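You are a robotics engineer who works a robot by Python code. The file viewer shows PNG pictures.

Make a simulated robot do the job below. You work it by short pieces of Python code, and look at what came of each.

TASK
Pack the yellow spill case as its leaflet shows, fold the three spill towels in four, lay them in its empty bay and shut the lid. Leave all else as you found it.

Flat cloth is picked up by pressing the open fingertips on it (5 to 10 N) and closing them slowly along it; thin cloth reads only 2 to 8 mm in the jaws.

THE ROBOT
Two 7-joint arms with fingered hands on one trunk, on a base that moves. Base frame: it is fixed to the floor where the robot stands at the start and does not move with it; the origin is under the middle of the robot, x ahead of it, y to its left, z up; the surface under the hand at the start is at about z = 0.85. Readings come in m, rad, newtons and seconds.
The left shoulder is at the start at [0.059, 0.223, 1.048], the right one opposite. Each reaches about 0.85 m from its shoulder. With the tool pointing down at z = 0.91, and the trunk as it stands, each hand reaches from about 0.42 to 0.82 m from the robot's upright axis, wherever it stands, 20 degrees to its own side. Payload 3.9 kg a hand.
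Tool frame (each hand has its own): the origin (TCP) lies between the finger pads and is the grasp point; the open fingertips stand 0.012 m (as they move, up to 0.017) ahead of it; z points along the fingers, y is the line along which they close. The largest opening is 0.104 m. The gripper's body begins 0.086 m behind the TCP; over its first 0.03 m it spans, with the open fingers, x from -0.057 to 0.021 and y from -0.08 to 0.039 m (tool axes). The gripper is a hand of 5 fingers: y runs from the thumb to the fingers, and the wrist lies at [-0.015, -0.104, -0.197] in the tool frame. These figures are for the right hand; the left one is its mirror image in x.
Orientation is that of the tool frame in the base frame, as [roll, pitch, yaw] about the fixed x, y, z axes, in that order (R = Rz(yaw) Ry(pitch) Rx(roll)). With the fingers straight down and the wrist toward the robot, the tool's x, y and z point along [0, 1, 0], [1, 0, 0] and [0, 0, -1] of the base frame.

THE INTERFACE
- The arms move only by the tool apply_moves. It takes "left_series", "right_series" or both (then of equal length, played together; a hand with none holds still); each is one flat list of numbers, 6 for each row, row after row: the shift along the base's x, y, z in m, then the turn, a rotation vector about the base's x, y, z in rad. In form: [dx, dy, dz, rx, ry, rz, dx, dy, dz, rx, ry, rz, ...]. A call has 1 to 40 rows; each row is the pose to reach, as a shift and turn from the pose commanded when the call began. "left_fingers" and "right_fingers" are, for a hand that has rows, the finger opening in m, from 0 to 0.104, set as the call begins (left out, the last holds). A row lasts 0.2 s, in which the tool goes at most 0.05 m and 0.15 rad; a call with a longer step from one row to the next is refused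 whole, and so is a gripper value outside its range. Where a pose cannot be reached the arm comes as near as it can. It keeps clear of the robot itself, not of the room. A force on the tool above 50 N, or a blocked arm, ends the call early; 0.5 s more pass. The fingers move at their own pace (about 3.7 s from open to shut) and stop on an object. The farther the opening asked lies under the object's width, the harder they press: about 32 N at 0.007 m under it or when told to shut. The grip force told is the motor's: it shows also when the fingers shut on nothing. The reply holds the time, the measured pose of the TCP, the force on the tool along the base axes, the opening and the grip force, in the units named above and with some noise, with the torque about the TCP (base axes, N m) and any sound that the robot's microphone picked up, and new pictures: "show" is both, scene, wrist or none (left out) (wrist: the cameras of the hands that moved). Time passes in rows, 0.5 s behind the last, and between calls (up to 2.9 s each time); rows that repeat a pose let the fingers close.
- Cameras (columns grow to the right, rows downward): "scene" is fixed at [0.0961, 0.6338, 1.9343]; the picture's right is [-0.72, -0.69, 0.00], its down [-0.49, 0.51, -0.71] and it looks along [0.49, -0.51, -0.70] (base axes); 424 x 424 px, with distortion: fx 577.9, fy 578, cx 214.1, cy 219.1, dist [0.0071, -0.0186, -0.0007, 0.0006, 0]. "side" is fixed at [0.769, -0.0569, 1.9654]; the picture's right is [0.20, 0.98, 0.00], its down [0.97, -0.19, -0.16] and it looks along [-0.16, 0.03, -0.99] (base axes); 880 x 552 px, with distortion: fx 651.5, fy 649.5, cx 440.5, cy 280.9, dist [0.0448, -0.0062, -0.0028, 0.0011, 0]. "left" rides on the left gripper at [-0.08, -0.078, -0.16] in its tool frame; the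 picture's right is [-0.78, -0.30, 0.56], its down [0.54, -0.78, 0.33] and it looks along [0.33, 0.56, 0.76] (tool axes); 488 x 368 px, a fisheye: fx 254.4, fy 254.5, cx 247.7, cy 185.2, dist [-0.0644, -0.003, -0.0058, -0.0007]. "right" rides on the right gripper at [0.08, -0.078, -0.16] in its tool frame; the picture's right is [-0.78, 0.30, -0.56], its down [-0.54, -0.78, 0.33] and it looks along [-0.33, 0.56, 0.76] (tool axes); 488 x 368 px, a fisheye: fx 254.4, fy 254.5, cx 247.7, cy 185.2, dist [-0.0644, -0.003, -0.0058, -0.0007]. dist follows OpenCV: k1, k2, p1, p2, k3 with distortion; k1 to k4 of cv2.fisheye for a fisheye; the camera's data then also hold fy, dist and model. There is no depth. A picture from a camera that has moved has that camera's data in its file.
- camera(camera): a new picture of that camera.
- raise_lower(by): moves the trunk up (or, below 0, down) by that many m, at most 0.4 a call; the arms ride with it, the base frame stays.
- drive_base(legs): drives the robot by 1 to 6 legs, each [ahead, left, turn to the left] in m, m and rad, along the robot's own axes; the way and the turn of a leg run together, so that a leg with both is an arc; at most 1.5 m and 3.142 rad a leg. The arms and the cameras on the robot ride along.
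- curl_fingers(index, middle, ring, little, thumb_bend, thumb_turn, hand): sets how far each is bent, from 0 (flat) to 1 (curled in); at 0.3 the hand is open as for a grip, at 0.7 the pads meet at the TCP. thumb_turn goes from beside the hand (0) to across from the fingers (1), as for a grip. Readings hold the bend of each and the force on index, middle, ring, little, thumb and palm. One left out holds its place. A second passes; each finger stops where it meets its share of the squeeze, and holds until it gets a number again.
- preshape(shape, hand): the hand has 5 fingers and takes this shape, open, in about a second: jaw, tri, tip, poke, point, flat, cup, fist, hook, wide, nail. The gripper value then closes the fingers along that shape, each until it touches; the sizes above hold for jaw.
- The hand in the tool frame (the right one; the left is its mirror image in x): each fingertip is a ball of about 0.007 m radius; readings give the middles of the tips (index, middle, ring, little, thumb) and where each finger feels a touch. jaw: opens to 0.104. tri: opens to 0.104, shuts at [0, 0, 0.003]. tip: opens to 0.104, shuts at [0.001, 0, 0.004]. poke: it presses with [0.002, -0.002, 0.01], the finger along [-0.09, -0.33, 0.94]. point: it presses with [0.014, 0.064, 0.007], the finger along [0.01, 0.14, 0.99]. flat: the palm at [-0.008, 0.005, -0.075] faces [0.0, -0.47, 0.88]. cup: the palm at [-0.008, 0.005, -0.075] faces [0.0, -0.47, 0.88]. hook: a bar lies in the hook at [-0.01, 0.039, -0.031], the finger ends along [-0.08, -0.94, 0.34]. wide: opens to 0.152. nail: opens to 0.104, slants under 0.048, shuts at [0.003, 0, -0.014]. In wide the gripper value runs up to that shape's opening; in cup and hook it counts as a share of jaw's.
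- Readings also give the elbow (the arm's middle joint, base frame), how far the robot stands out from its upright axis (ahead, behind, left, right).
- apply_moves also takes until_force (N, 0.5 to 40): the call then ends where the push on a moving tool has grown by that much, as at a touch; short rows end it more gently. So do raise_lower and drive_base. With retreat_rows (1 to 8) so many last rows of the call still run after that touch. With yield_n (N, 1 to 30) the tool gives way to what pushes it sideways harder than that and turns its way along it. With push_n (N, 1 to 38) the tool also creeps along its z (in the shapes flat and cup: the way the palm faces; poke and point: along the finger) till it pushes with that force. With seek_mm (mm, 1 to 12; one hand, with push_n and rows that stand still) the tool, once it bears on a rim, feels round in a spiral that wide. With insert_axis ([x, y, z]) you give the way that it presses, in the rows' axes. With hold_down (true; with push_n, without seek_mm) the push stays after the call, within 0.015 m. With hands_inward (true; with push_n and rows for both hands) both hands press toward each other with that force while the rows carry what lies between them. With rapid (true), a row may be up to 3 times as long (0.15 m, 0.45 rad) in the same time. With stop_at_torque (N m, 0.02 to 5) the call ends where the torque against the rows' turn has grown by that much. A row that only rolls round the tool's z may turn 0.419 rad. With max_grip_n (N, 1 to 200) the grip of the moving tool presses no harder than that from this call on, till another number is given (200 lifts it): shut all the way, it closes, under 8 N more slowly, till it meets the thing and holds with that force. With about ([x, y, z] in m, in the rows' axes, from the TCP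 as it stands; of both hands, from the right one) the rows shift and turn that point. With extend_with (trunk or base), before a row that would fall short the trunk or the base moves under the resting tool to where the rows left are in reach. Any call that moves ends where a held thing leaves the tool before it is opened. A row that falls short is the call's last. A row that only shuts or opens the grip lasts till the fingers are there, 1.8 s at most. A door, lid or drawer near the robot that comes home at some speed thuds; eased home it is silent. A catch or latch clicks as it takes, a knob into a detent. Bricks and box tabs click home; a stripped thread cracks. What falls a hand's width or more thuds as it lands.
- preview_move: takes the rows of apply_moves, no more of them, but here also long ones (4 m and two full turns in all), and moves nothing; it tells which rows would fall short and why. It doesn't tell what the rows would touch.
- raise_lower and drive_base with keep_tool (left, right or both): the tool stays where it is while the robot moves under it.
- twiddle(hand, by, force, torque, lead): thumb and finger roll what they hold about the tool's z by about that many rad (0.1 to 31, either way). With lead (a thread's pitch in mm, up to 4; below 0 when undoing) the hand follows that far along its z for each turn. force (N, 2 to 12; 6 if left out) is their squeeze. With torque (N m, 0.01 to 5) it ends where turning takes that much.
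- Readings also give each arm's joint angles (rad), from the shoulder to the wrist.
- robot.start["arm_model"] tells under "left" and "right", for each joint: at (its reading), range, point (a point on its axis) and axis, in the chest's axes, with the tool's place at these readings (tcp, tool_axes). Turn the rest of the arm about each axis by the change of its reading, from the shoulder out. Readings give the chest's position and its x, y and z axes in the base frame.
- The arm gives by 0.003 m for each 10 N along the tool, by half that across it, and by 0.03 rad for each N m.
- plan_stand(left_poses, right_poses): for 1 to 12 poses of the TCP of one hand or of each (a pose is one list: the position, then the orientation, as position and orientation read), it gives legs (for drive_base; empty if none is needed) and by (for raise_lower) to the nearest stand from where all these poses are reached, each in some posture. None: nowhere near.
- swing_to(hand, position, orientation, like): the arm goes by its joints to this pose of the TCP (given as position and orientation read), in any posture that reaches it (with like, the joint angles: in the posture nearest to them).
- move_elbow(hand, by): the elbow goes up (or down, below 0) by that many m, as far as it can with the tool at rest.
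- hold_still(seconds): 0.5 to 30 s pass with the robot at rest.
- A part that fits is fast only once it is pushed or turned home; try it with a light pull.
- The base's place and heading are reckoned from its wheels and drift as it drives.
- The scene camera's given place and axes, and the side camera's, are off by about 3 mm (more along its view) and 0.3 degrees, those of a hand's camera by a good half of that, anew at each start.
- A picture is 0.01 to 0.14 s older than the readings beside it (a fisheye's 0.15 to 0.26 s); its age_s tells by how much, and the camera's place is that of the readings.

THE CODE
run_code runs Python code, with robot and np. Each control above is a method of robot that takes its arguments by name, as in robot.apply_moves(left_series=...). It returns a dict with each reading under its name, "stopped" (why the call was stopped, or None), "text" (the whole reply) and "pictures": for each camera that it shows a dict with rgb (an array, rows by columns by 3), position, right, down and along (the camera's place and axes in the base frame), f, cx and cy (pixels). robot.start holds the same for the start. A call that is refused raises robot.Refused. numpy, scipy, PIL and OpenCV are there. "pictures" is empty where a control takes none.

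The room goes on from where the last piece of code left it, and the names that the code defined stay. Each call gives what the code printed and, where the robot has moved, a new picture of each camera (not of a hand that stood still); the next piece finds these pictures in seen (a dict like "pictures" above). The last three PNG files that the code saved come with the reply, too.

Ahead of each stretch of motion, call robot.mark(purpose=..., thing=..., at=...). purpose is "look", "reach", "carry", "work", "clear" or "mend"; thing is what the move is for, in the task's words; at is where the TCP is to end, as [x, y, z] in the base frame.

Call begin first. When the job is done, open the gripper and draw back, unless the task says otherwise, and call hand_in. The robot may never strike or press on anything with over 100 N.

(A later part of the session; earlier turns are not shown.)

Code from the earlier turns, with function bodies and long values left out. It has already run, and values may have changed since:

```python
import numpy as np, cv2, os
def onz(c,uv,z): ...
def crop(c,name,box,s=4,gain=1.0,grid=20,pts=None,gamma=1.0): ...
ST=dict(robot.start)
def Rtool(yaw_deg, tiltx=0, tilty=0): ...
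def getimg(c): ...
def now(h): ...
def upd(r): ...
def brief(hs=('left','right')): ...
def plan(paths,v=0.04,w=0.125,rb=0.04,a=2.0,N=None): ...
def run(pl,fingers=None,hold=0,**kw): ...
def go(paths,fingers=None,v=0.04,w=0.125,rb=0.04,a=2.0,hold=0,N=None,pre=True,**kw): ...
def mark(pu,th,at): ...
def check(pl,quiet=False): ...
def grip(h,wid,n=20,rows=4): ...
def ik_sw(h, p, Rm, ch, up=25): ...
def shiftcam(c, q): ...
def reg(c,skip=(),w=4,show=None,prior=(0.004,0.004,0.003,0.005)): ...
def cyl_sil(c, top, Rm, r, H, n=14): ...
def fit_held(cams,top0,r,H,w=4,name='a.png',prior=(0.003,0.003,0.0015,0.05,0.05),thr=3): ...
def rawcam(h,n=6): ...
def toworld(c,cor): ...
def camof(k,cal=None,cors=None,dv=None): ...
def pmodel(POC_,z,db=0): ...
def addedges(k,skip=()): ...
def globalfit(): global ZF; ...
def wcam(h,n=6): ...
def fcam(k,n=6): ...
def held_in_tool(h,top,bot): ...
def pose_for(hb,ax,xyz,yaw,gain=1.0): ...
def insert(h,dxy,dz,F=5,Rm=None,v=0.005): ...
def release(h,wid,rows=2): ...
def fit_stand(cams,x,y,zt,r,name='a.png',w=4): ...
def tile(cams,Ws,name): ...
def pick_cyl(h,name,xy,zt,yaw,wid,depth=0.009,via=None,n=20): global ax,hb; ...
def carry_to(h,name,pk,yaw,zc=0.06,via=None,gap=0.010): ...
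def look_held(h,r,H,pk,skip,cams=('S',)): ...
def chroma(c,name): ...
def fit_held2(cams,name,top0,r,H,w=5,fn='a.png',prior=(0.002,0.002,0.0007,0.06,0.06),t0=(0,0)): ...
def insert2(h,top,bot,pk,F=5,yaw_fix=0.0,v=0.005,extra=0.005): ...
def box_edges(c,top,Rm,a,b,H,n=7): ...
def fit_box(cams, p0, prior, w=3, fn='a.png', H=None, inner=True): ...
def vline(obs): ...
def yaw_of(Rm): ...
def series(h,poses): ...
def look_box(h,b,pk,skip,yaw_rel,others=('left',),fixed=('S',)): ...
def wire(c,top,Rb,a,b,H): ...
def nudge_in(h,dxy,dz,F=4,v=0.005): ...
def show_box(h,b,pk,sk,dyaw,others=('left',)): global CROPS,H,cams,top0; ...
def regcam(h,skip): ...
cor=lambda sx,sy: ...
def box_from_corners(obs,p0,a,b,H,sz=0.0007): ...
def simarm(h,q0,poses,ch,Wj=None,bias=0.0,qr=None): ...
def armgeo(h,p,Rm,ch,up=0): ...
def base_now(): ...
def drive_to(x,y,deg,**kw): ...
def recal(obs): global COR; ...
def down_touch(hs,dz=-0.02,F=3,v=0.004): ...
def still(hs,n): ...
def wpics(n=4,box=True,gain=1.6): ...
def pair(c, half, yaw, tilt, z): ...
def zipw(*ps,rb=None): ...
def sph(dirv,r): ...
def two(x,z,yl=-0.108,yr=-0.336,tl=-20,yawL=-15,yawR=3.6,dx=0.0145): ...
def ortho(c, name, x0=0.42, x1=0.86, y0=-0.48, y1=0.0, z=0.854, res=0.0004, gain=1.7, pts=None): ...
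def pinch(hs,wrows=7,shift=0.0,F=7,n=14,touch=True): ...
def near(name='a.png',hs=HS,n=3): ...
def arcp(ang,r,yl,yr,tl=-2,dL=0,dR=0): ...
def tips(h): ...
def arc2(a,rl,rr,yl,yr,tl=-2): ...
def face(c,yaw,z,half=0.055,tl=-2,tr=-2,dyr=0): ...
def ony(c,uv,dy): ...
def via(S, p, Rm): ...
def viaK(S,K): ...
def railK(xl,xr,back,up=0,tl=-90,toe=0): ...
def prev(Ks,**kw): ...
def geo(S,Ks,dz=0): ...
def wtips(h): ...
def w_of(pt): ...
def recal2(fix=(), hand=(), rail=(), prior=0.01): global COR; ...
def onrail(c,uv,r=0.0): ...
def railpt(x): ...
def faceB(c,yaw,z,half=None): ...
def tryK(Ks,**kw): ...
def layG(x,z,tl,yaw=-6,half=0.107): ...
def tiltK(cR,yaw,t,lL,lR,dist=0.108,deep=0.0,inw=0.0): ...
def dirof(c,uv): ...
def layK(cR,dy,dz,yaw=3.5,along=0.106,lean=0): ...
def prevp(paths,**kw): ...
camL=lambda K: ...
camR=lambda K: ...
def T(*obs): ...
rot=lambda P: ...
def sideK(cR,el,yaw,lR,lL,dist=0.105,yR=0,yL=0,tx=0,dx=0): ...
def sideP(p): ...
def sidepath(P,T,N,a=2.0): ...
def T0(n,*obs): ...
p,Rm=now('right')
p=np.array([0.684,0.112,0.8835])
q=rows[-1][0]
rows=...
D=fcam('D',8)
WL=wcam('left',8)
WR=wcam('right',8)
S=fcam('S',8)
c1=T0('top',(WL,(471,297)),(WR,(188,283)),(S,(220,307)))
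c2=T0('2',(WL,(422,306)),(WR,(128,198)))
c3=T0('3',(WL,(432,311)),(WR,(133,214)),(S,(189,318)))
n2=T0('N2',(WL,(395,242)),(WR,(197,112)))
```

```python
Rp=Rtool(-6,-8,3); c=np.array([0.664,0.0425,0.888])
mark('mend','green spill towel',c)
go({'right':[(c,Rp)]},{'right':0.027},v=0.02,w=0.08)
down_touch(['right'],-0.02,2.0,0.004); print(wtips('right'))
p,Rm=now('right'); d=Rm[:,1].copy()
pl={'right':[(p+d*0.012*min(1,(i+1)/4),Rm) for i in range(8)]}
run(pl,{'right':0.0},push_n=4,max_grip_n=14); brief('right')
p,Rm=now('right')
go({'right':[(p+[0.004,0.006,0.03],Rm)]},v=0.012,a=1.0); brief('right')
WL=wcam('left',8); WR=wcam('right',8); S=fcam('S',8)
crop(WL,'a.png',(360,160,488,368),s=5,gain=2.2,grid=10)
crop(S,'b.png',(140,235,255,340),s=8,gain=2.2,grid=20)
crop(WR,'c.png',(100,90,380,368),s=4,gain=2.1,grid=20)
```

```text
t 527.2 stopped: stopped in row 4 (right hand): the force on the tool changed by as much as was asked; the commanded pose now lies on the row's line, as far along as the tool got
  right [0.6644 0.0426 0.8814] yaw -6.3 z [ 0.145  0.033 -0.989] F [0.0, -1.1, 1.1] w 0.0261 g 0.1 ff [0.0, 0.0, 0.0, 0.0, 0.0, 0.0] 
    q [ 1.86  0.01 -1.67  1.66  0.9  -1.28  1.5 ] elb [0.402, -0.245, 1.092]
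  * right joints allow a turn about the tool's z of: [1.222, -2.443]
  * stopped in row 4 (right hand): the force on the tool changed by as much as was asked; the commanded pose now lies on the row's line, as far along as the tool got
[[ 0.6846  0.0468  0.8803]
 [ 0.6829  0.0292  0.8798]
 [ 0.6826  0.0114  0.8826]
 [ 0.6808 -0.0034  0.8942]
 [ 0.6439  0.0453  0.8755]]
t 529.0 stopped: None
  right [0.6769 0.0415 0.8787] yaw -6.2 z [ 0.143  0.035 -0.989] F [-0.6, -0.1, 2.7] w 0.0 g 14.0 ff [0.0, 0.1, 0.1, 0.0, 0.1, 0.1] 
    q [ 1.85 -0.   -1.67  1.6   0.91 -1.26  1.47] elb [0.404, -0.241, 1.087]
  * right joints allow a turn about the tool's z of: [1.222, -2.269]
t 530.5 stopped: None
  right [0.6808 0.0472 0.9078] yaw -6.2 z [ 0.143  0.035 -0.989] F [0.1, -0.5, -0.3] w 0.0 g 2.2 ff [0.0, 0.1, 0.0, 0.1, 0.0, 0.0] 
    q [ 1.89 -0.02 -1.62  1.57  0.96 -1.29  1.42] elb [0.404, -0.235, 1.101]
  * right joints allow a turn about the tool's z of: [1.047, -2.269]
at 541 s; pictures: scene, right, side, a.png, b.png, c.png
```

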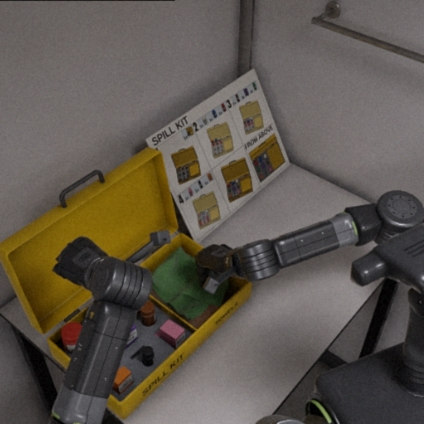

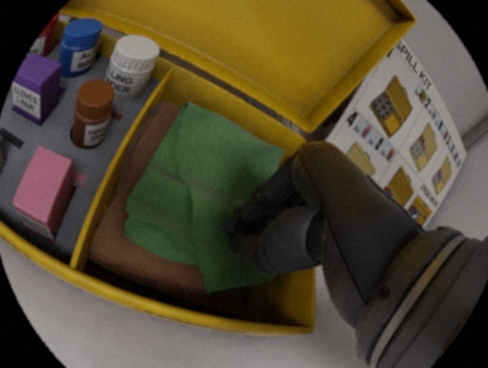

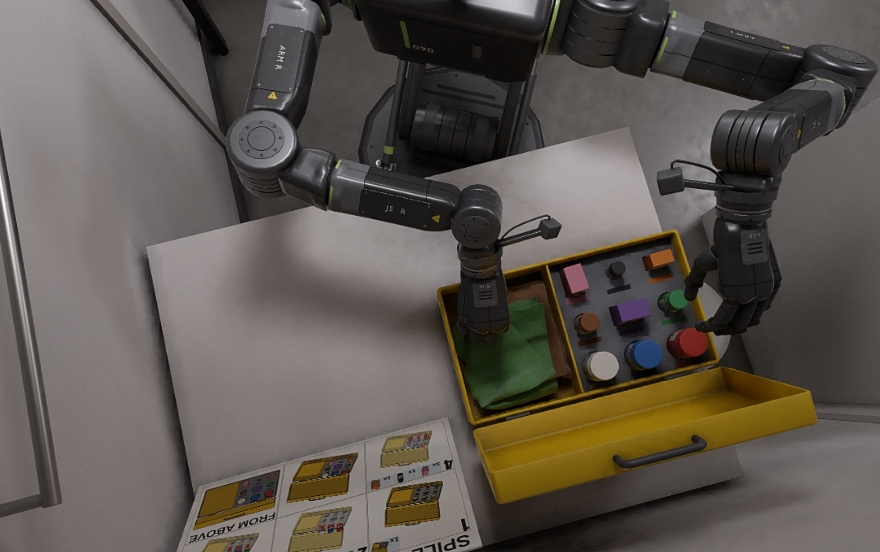

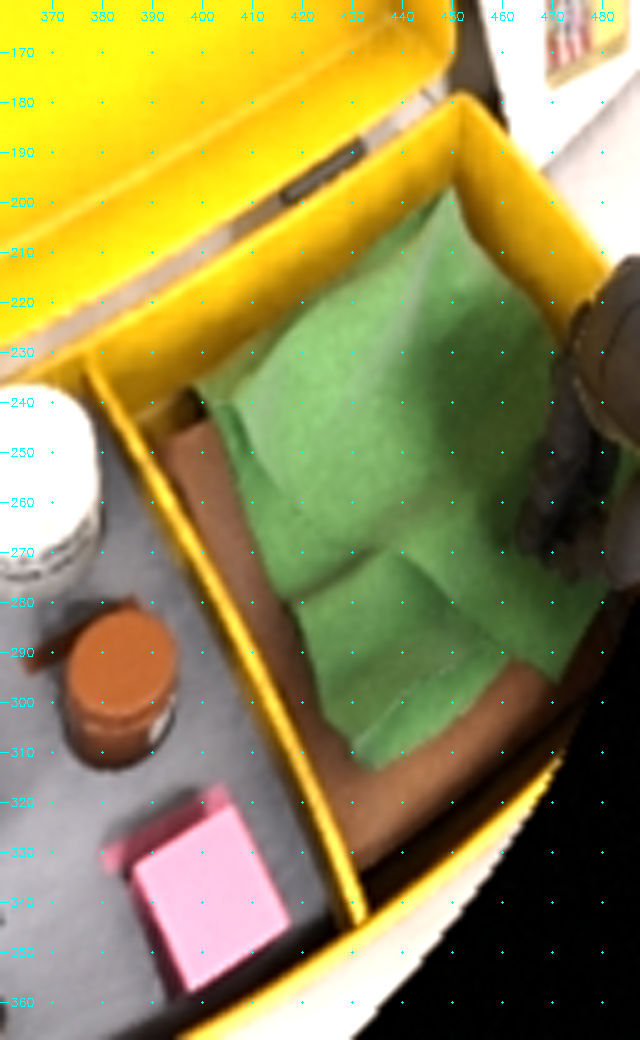

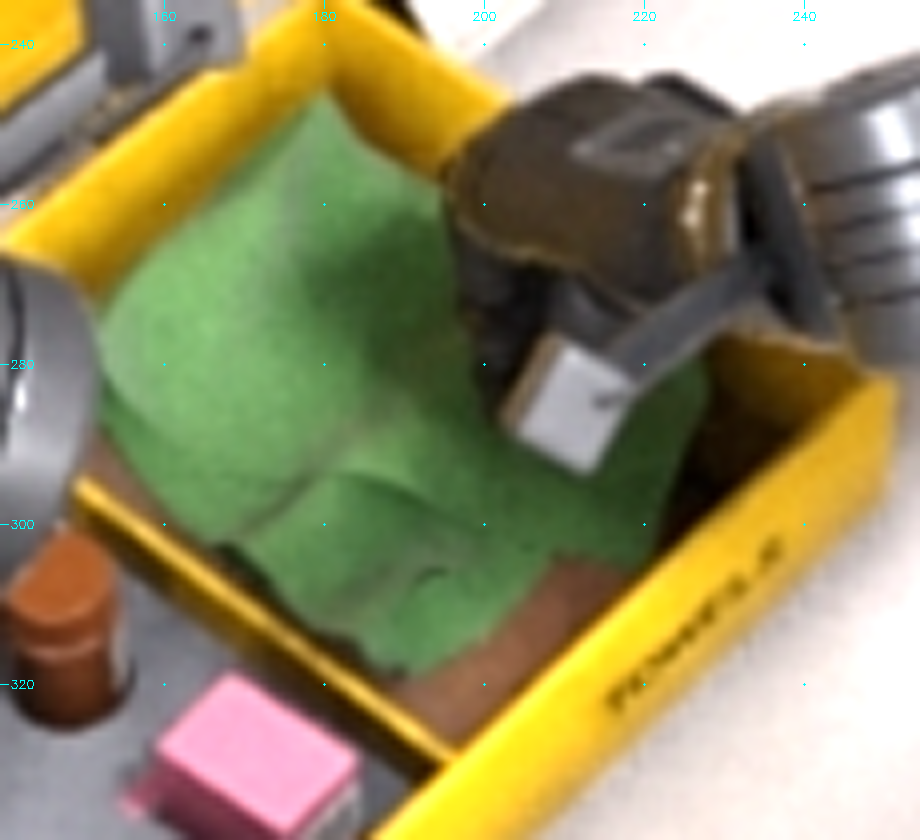

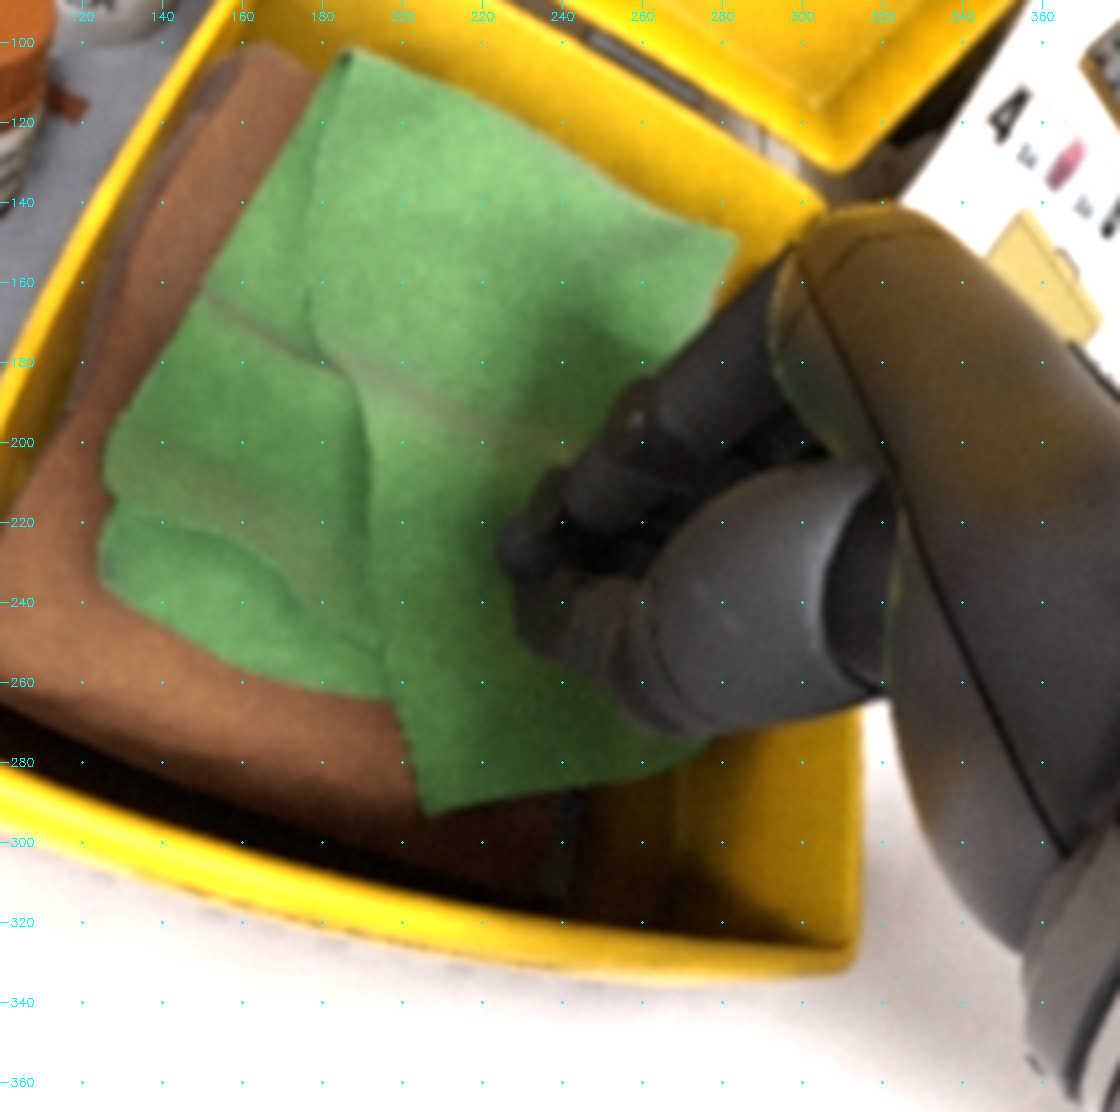

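```python
Dold=D; D=fcam('D',10)
ortho(D,'a.png',0.58,0.86,-0.06,0.20,z=0.885,res=0.0003,gain=2.0)
a_=getimg(D).astype(np.float32); b_=getimg(Dold).astype(np.float32)
diff=np.clip(128+2*(a_-b_),0,255)
crop(diff,'b.png',(420,210,830,520),s=3,grid=None)
print(ST['text'])
```

```text
t: 530.5
left_position: [0.7365, 0.2866, 1.1195]
left_orientation: [2.797, 0.211, 1.557]
left_ft_force: [-0.2, 0.2, -0.1]
left_ft_torque: [-0.03, -0.04, -0.01]
left_gripper_width: 0.0299
left_grasp_force: 0.0
left_shape: jaw
left_bend: [0.59, 0.59, 0.6, 0.59, 0.58, 1.0]
left_finger forces: [0.0, 0.0, 0.0, 0.0, 0.0, 0.1]
left_fingertips: [[-0.0055, 0.0217, 0.0038], [0.0106, 0.0205, 0.004], [0.0266, 0.0206, -0.0005], [0.0431, 0.0233, -0.0121], [0.0002, -0.0232, 0.003]]
left_joint angles: [2.33, 1.447, -1.422, 2.058, 1.222, -1.517, 1.045]
left_elbow: [0.4621, 0.554, 1.088]
right_position: [0.6794, 0.0446, 0.9078]
right_orientation: [3.002, -0.05, 1.458]
right_ft_force: [0.1, -0.5, -0.3]
right_ft_torque: [0.05, -0.01, 0.04]
right_gripper_width: 0.0
right_grasp_force: 2.2
right_shape: jaw
right_bend: [0.69, 0.71, 0.71, 0.71, 0.7, 1.0]
right_finger forces: [0.0, 0.1, 0.0, 0.1, 0.0, 0.0]
right_fingertips: [[0.0069, 0.003, 0.0044], [-0.0108, 0.0016, 0.0036], [-0.0282, 0.0022, -0.0007], [-0.0426, 0.0041, -0.0123], [-0.0015, -0.0054, 0.0032]]
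right_joint angles: [1.888, -0.021, -1.616, 1.569, 0.958, -1.288, 1.424]
right_elbow: [0.404, -0.235, 1.101]
right joints allow a turn about the tool's z of: [1.047, -2.269]
trunk travel left (down, up): [-0.176, 0.215]
robot x, y, heading: [0.1353, 0.0998, -0.43]
stands out: [0.56, 0.42, 0.62, 0.28]
chest position: [0.1579, 0.0959, 1.058]
chest axes: [[0.897, -0.4096, -0.1663], [0.415, 0.9098, -0.0025], [0.1523, -0.0668, 0.9861]]
at 547 s; pictures: a.png, b.png
```

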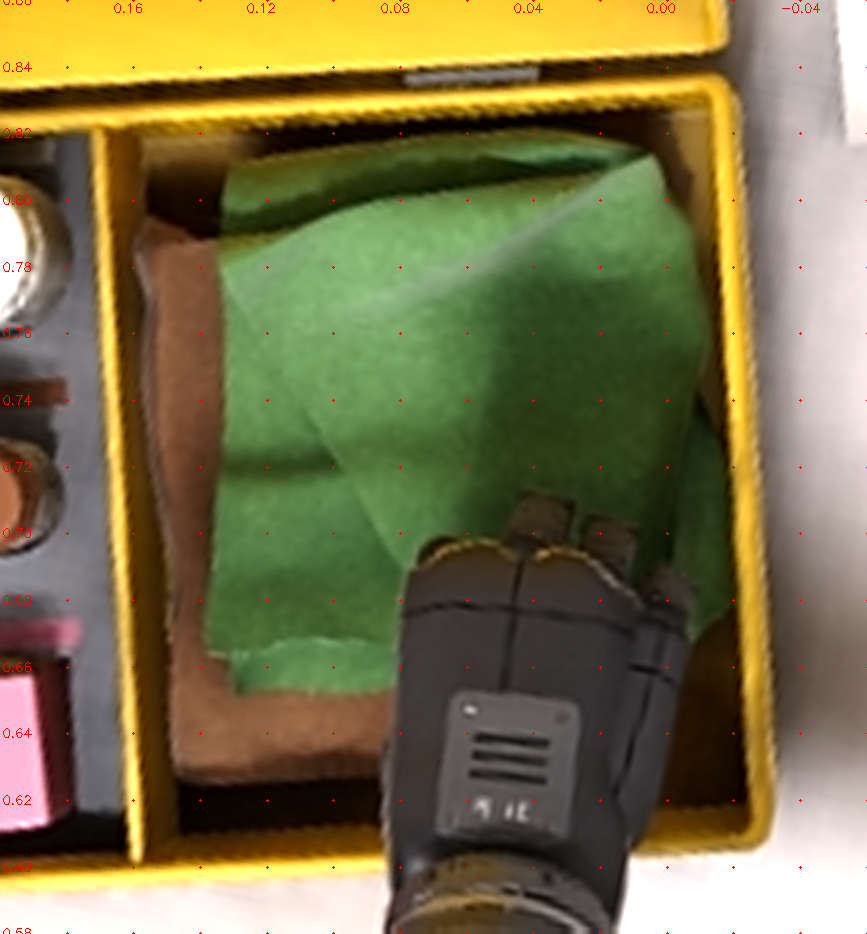

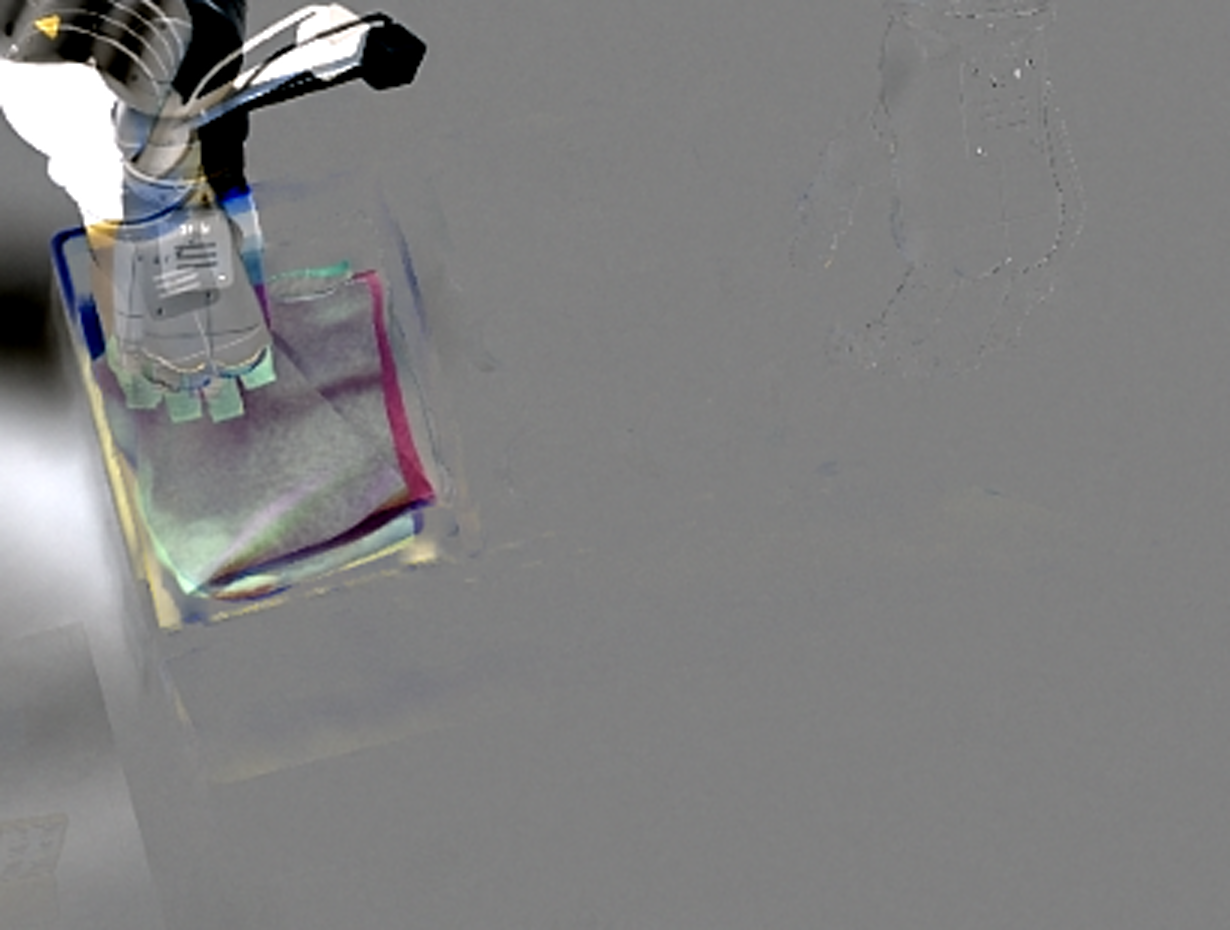

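```python
D2=fcam('D',6); WR2=wcam('right',6); D3=fcam('D',6); WR3=wcam('right',6)
f=lambda c:getimg(c).astype(np.float32)
crop(np.clip(128+3*(f(D3)-f(D)),0,255),'a.png',(420,260,600,440),s=5,grid=None)
crop(np.clip(128+3*(f(WR3)-f(WR)),0,255),'b.png',(80,70,380,368),s=3,grid=None)
crop(WR3,'c.png',(100,90,380,368),s=4,gain=2.1,grid=20)
```

```text
at 559 s; pictures: a.png, b.png, c.png
```

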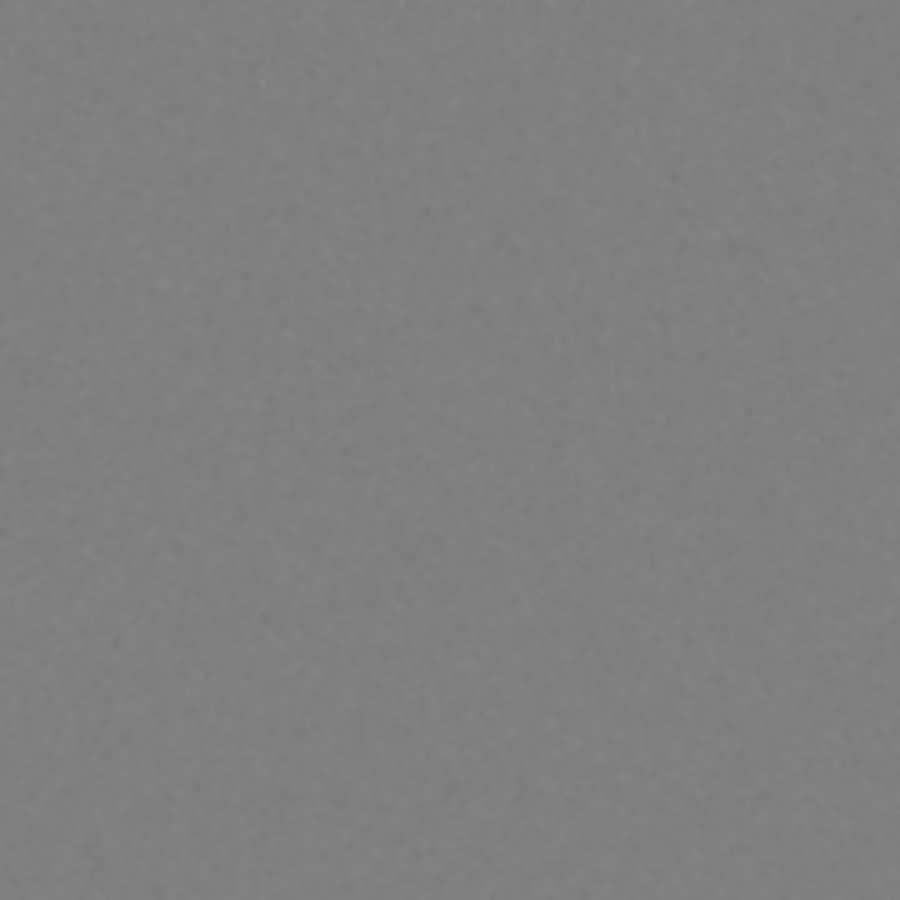

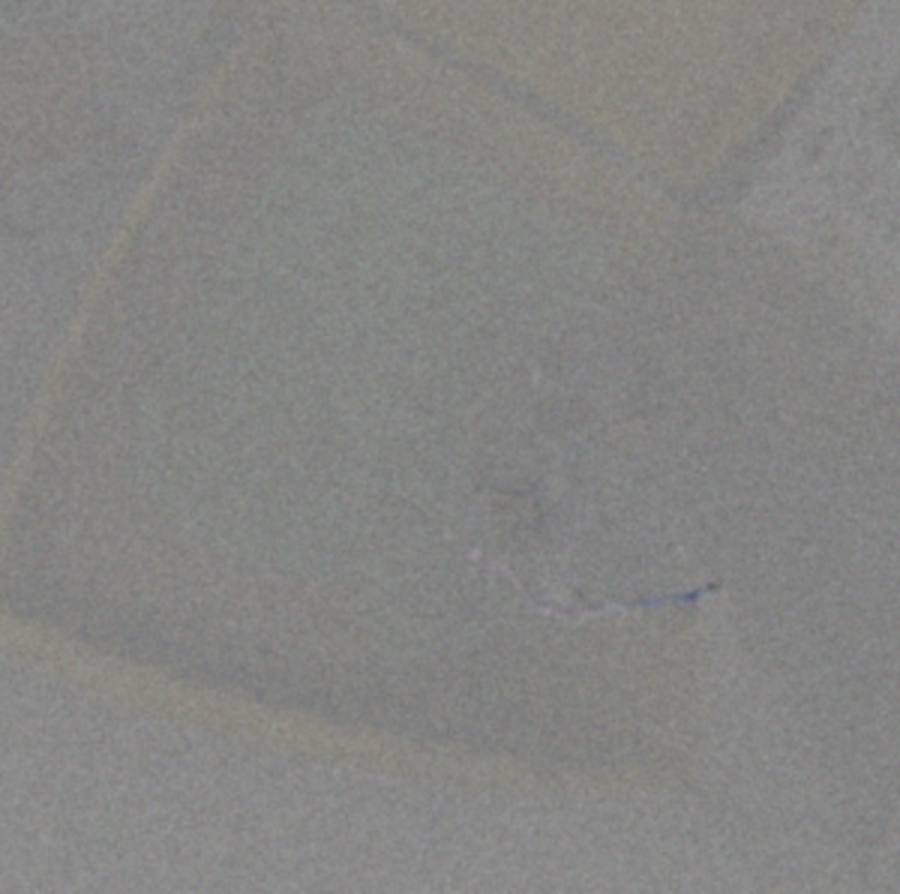

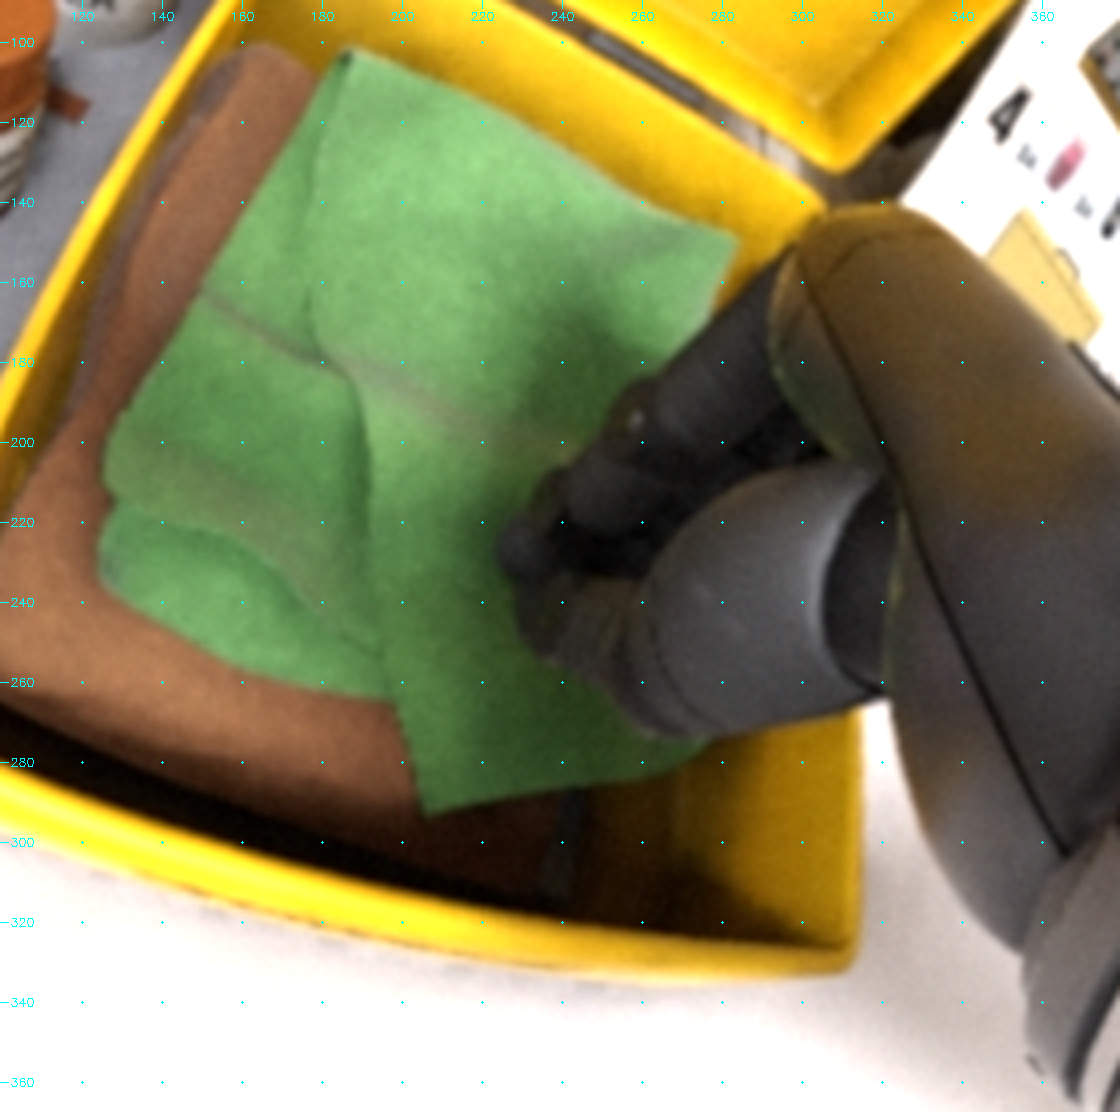

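```python
Rp=Rtool(-4,-14,2); c=np.array([0.6665,0.043,0.890])
mark('mend','green spill towel',c)
p,Rm=now('right')
pl=plan({'right':[(np.array([0.669,0.044,0.906]),Rtool(-4,-13,2)),(c,Rp)]},v=0.008,w=0.04,rb=0.01,a=1.0,N=6)
run(pl,{'right':0.027})
down_touch(['right'],-0.02,3.0,0.004); print(wtips('right'))
run(still(['right'],3),push_n=7); brief('right'); print(wtips('right'), ST['right_ft_torque'])
p,Rm=now('right'); d=Rm[:,1].copy(); d[2]*=0.5
pl={'right':[(p+d*0.011*min(1,(i+1)/4),Rm) for i in range(8)]}
run(pl,{'right':0.0},push_n=7,max_grip_n=14); brief('right')
p,Rm=now('right')
go({'right':[(p+[0.004,0.006,0.03],Rm)]},v=0.012,a=1.0); brief('right')
WL=wcam('left',3); WR=wcam('right',3); S=fcam('S',3)
crop(WL,'a.png',(360,160,488,368),s=5,gain=2.2,grid=10)
crop(S,'b.png',(140,235,255,340),s=8,gain=2.2,grid=20)
crop(WR,'c.png',(100,90,380,368),s=4,gain=2.1,grid=20)
```

```text
t 562.2 stopped: stopped in row 4 (right hand): the force on the tool changed by as much as was asked; the commanded pose now lies on the row's line, as far along as the tool got
  right [0.6665 0.044  0.8841] yaw -4.2 z [ 0.237  0.014 -0.971] F [0.8, -0.7, 0.1] w 0.0264 g 0.1 ff [0.0, 0.0, 0.0, 0.0, 0.6, 0.1] 
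    q [ 1.86  0.02 -1.69  1.71  0.78 -1.28  1.55] elb [0.401, -0.2469, 1.09]
  * right joints allow a turn about the tool's z of: [1.396, -2.618]
  * stopped in row 4 (right hand): the force on the tool changed by as much as was asked; the commanded pose now lies on the row's line, as far along as the tool got
[[0.6882 0.0493 0.8851]
 [0.6854 0.0314 0.8846]
 [0.6851 0.0139 0.8884]
 [0.6829 0.0005 0.8996]
 [0.6469 0.0448 0.8766]]
t 563.4 stopped: None
  right [0.6672 0.0433 0.8791] yaw -4.5 z [ 0.239  0.018 -0.971] F [1.4, -0.6, -0.1] w 0.022 g 3.6 ff [0.0, 0.0, 0.0, 0.1, 1.4, 0.1] 
    q [ 1.85  0.02 -1.7   1.71  0.77 -1.28  1.56] elb [0.401, -0.248, 1.086]
  * right joints allow a turn about the tool's z of: [1.396, -0.873]
[[ 0.6813  0.0482  0.8812]
 [ 0.6837  0.0316  0.8796]
 [ 0.6789  0.0144  0.8817]
 [ 0.6768 -0.0008  0.8938]
 [ 0.658   0.044   0.8774]] [0.08, 0.03, 0.07]
t 565.8 stopped: None
  right [0.6806 0.0426 0.8749] yaw -4.4 z [ 0.246  0.018 -0.969] F [-1.0, -1.2, 6.2] w 0.0035 g 14.0 ff [0.1, 0.0, 0.0, 0.1, 0.1, 0.0] 
    q [ 1.83  0.   -1.7   1.66  0.75 -1.24  1.53] elb [0.403, -0.244, 1.081]
  * right joints allow a turn about the tool's z of: [1.222, -0.873]
t 566.9 stopped: stopped in row 4 (right hand): the held thing left the tool; the commanded pose is now the measured one
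  right [0.6843 0.0484 0.9007] yaw -4.4 z [ 0.24   0.019 -0.971] F [0.3, -0.7, -0.7] w 0.0 g 13.9 ff [0.0, 0.1, 0.0, 0.1, 0.0, 0.0] 
    q [ 1.86 -0.01 -1.65  1.63  0.81 -1.27  1.49] elb [0.404, -0.239, 1.093]
  * right joints allow a turn about the tool's z of: [1.222, -2.269]
  * stopped in row 4 (right hand): the held thing left the tool; the commanded pose is now the measured one
at 567 s; pictures: scene, right, side, a.png, b.png, c.png
```

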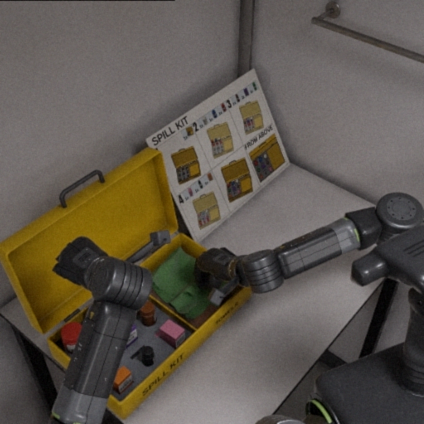

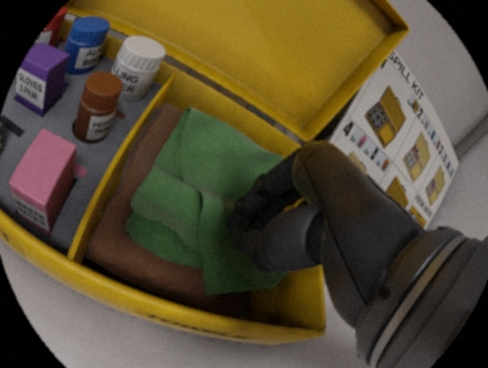

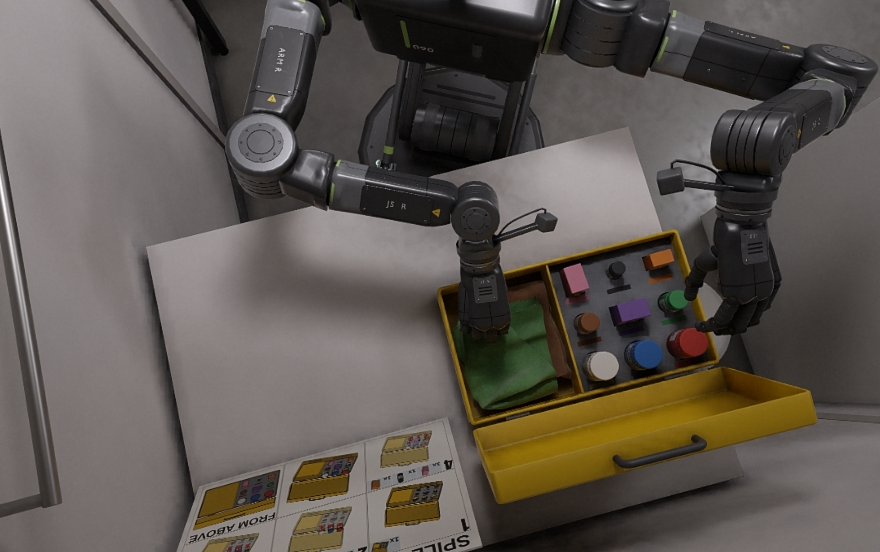

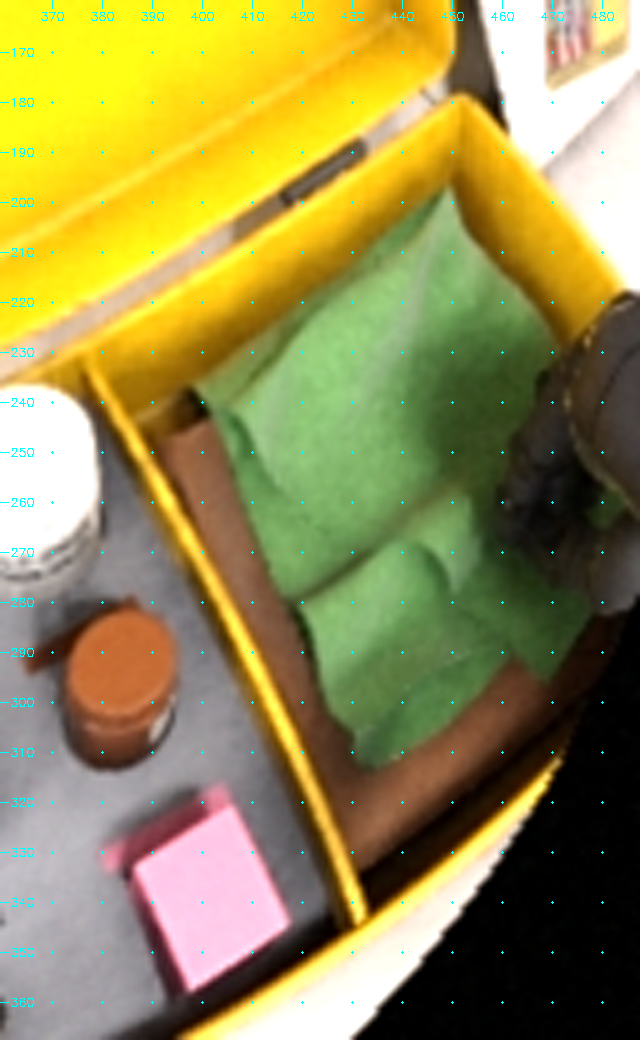

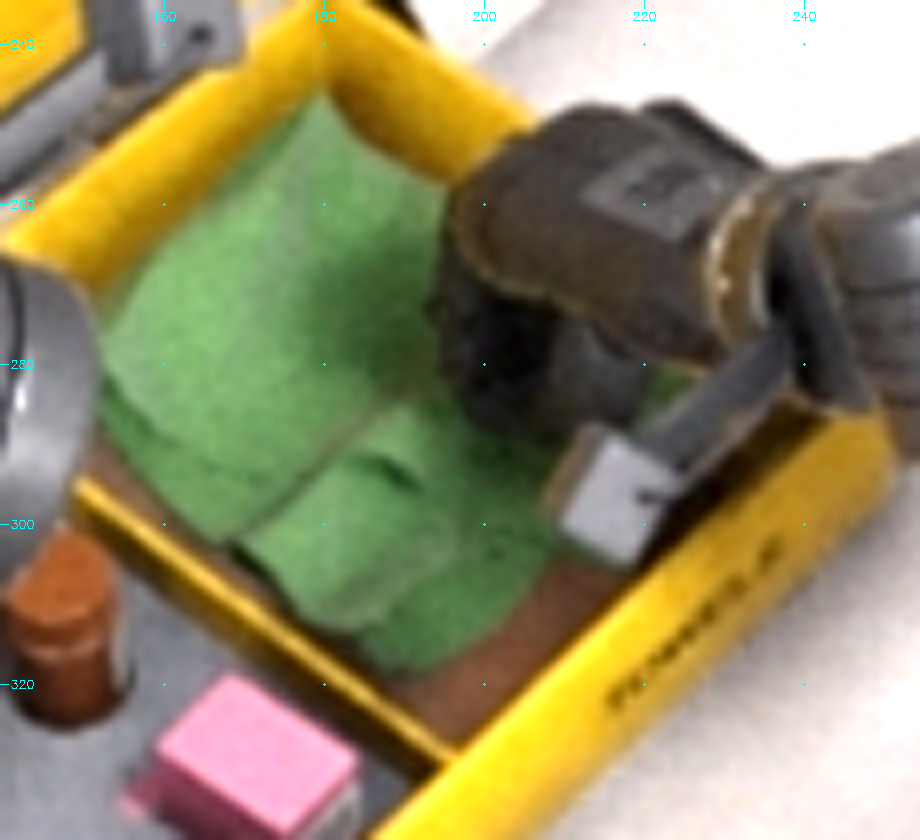

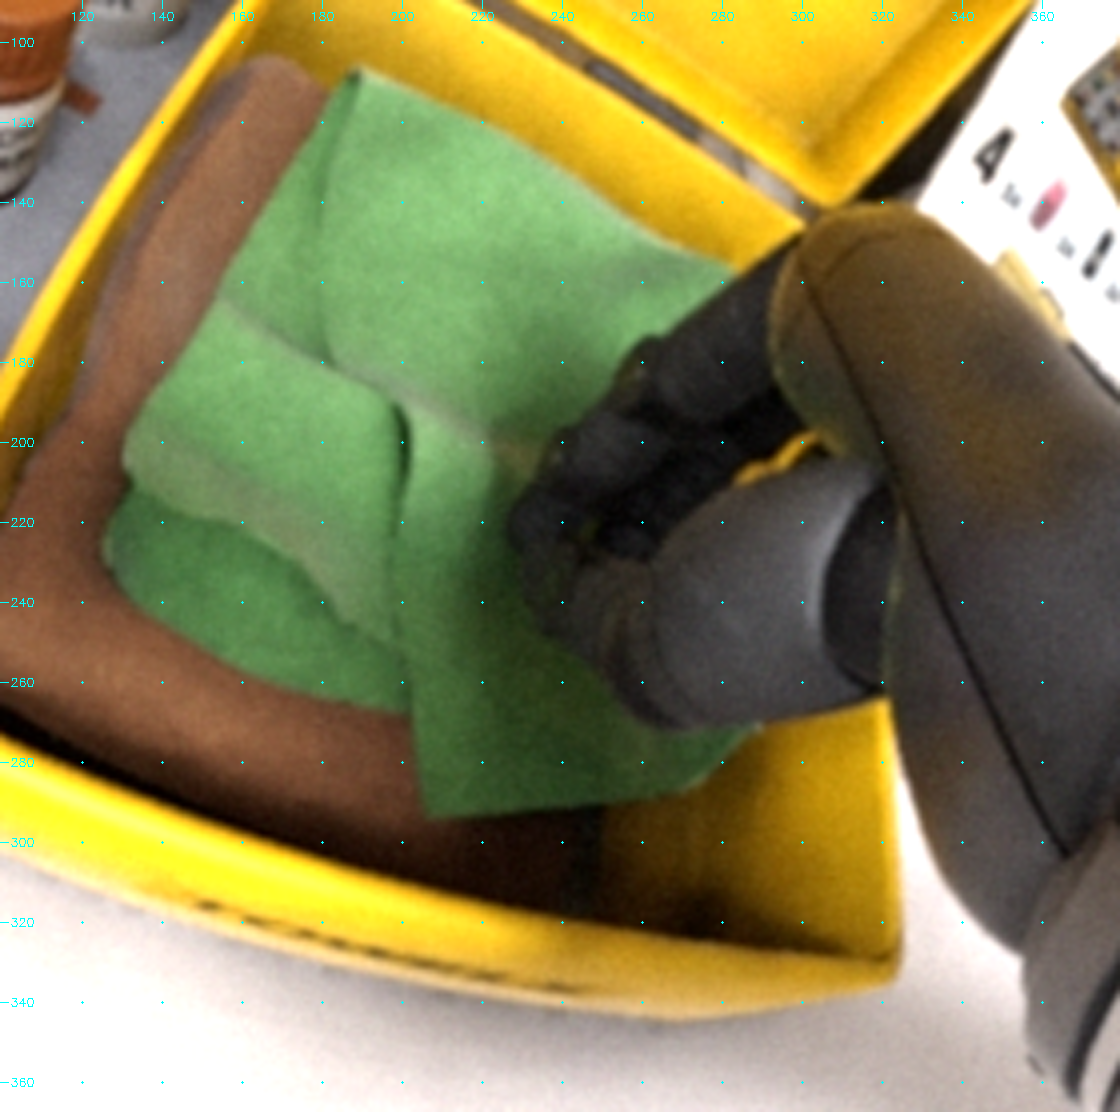

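```python
p,Rm=now('right')
Rk=Rtool(88,-5,-12); Pt=np.array([0.002,-0.002,0.01])
hov=np.array([0.655,0.04,0.935])
pl=prevp({'right':[(p+[0,0,0.035],Rm),(np.array([0.67,0.042,0.95]),Rtool(35,-8,-4)),(hov,Rk)]},v=0.02,w=0.13,rb=0.02)
assert check(pl)
mark('mend','green spill towel',[0.648,0.045,0.878])
run(pl,{'right':0.012})
upd(robot.preshape(shape='poke',hand='right')); brief('right'); print(ST['right_fingertips']); print(wtips('right'))
WL=wcam('left',6); WR=wcam('right',8); S=fcam('S',6); D=fcam('D',6)
crop(WL,'a.png',(360,160,488,368),s=5,gain=2.2,grid=10)
crop(S,'b.png',(140,235,255,340),s=8,gain=2.2,grid=20)
crop(WR,'c.png',(100,130,380,368),s=4,gain=2.1,grid=20)
```

```text
16 ['every row is in reach']
preview 16 rows: ['every row is in reach']
t 572.4 stopped: None
  right [0.6549 0.0397 0.935 ] yaw 89.1 z [ 0.206  0.081 -0.975] F [0.3, -0.9, -0.5] w 0.0 g 0.1 ff [0.2, 0.0, 0.1, 0.1, 0.0, 0.0] 
    q [ 1.73  0.09 -1.33  1.28  1.9  -1.15 -0.9 ] elb [0.392, -0.271, 1.057]
[[0.0024, 0.0054, 0.0045], [-0.009, -0.003, -0.0462], [-0.0251, -0.0066, -0.0522], [-0.0382, -0.009, -0.0564], [0.0107, -0.0013, -0.0371]]
[[0.6536 0.0455 0.9306]
 [0.6542 0.0327 0.9816]
 [0.6686 0.0281 0.9905]
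 [0.6805 0.0249 0.997 ]
 [0.6368 0.0358 0.9689]]
at 572 s; pictures: scene, right, side, a.png, b.png, c.png
```

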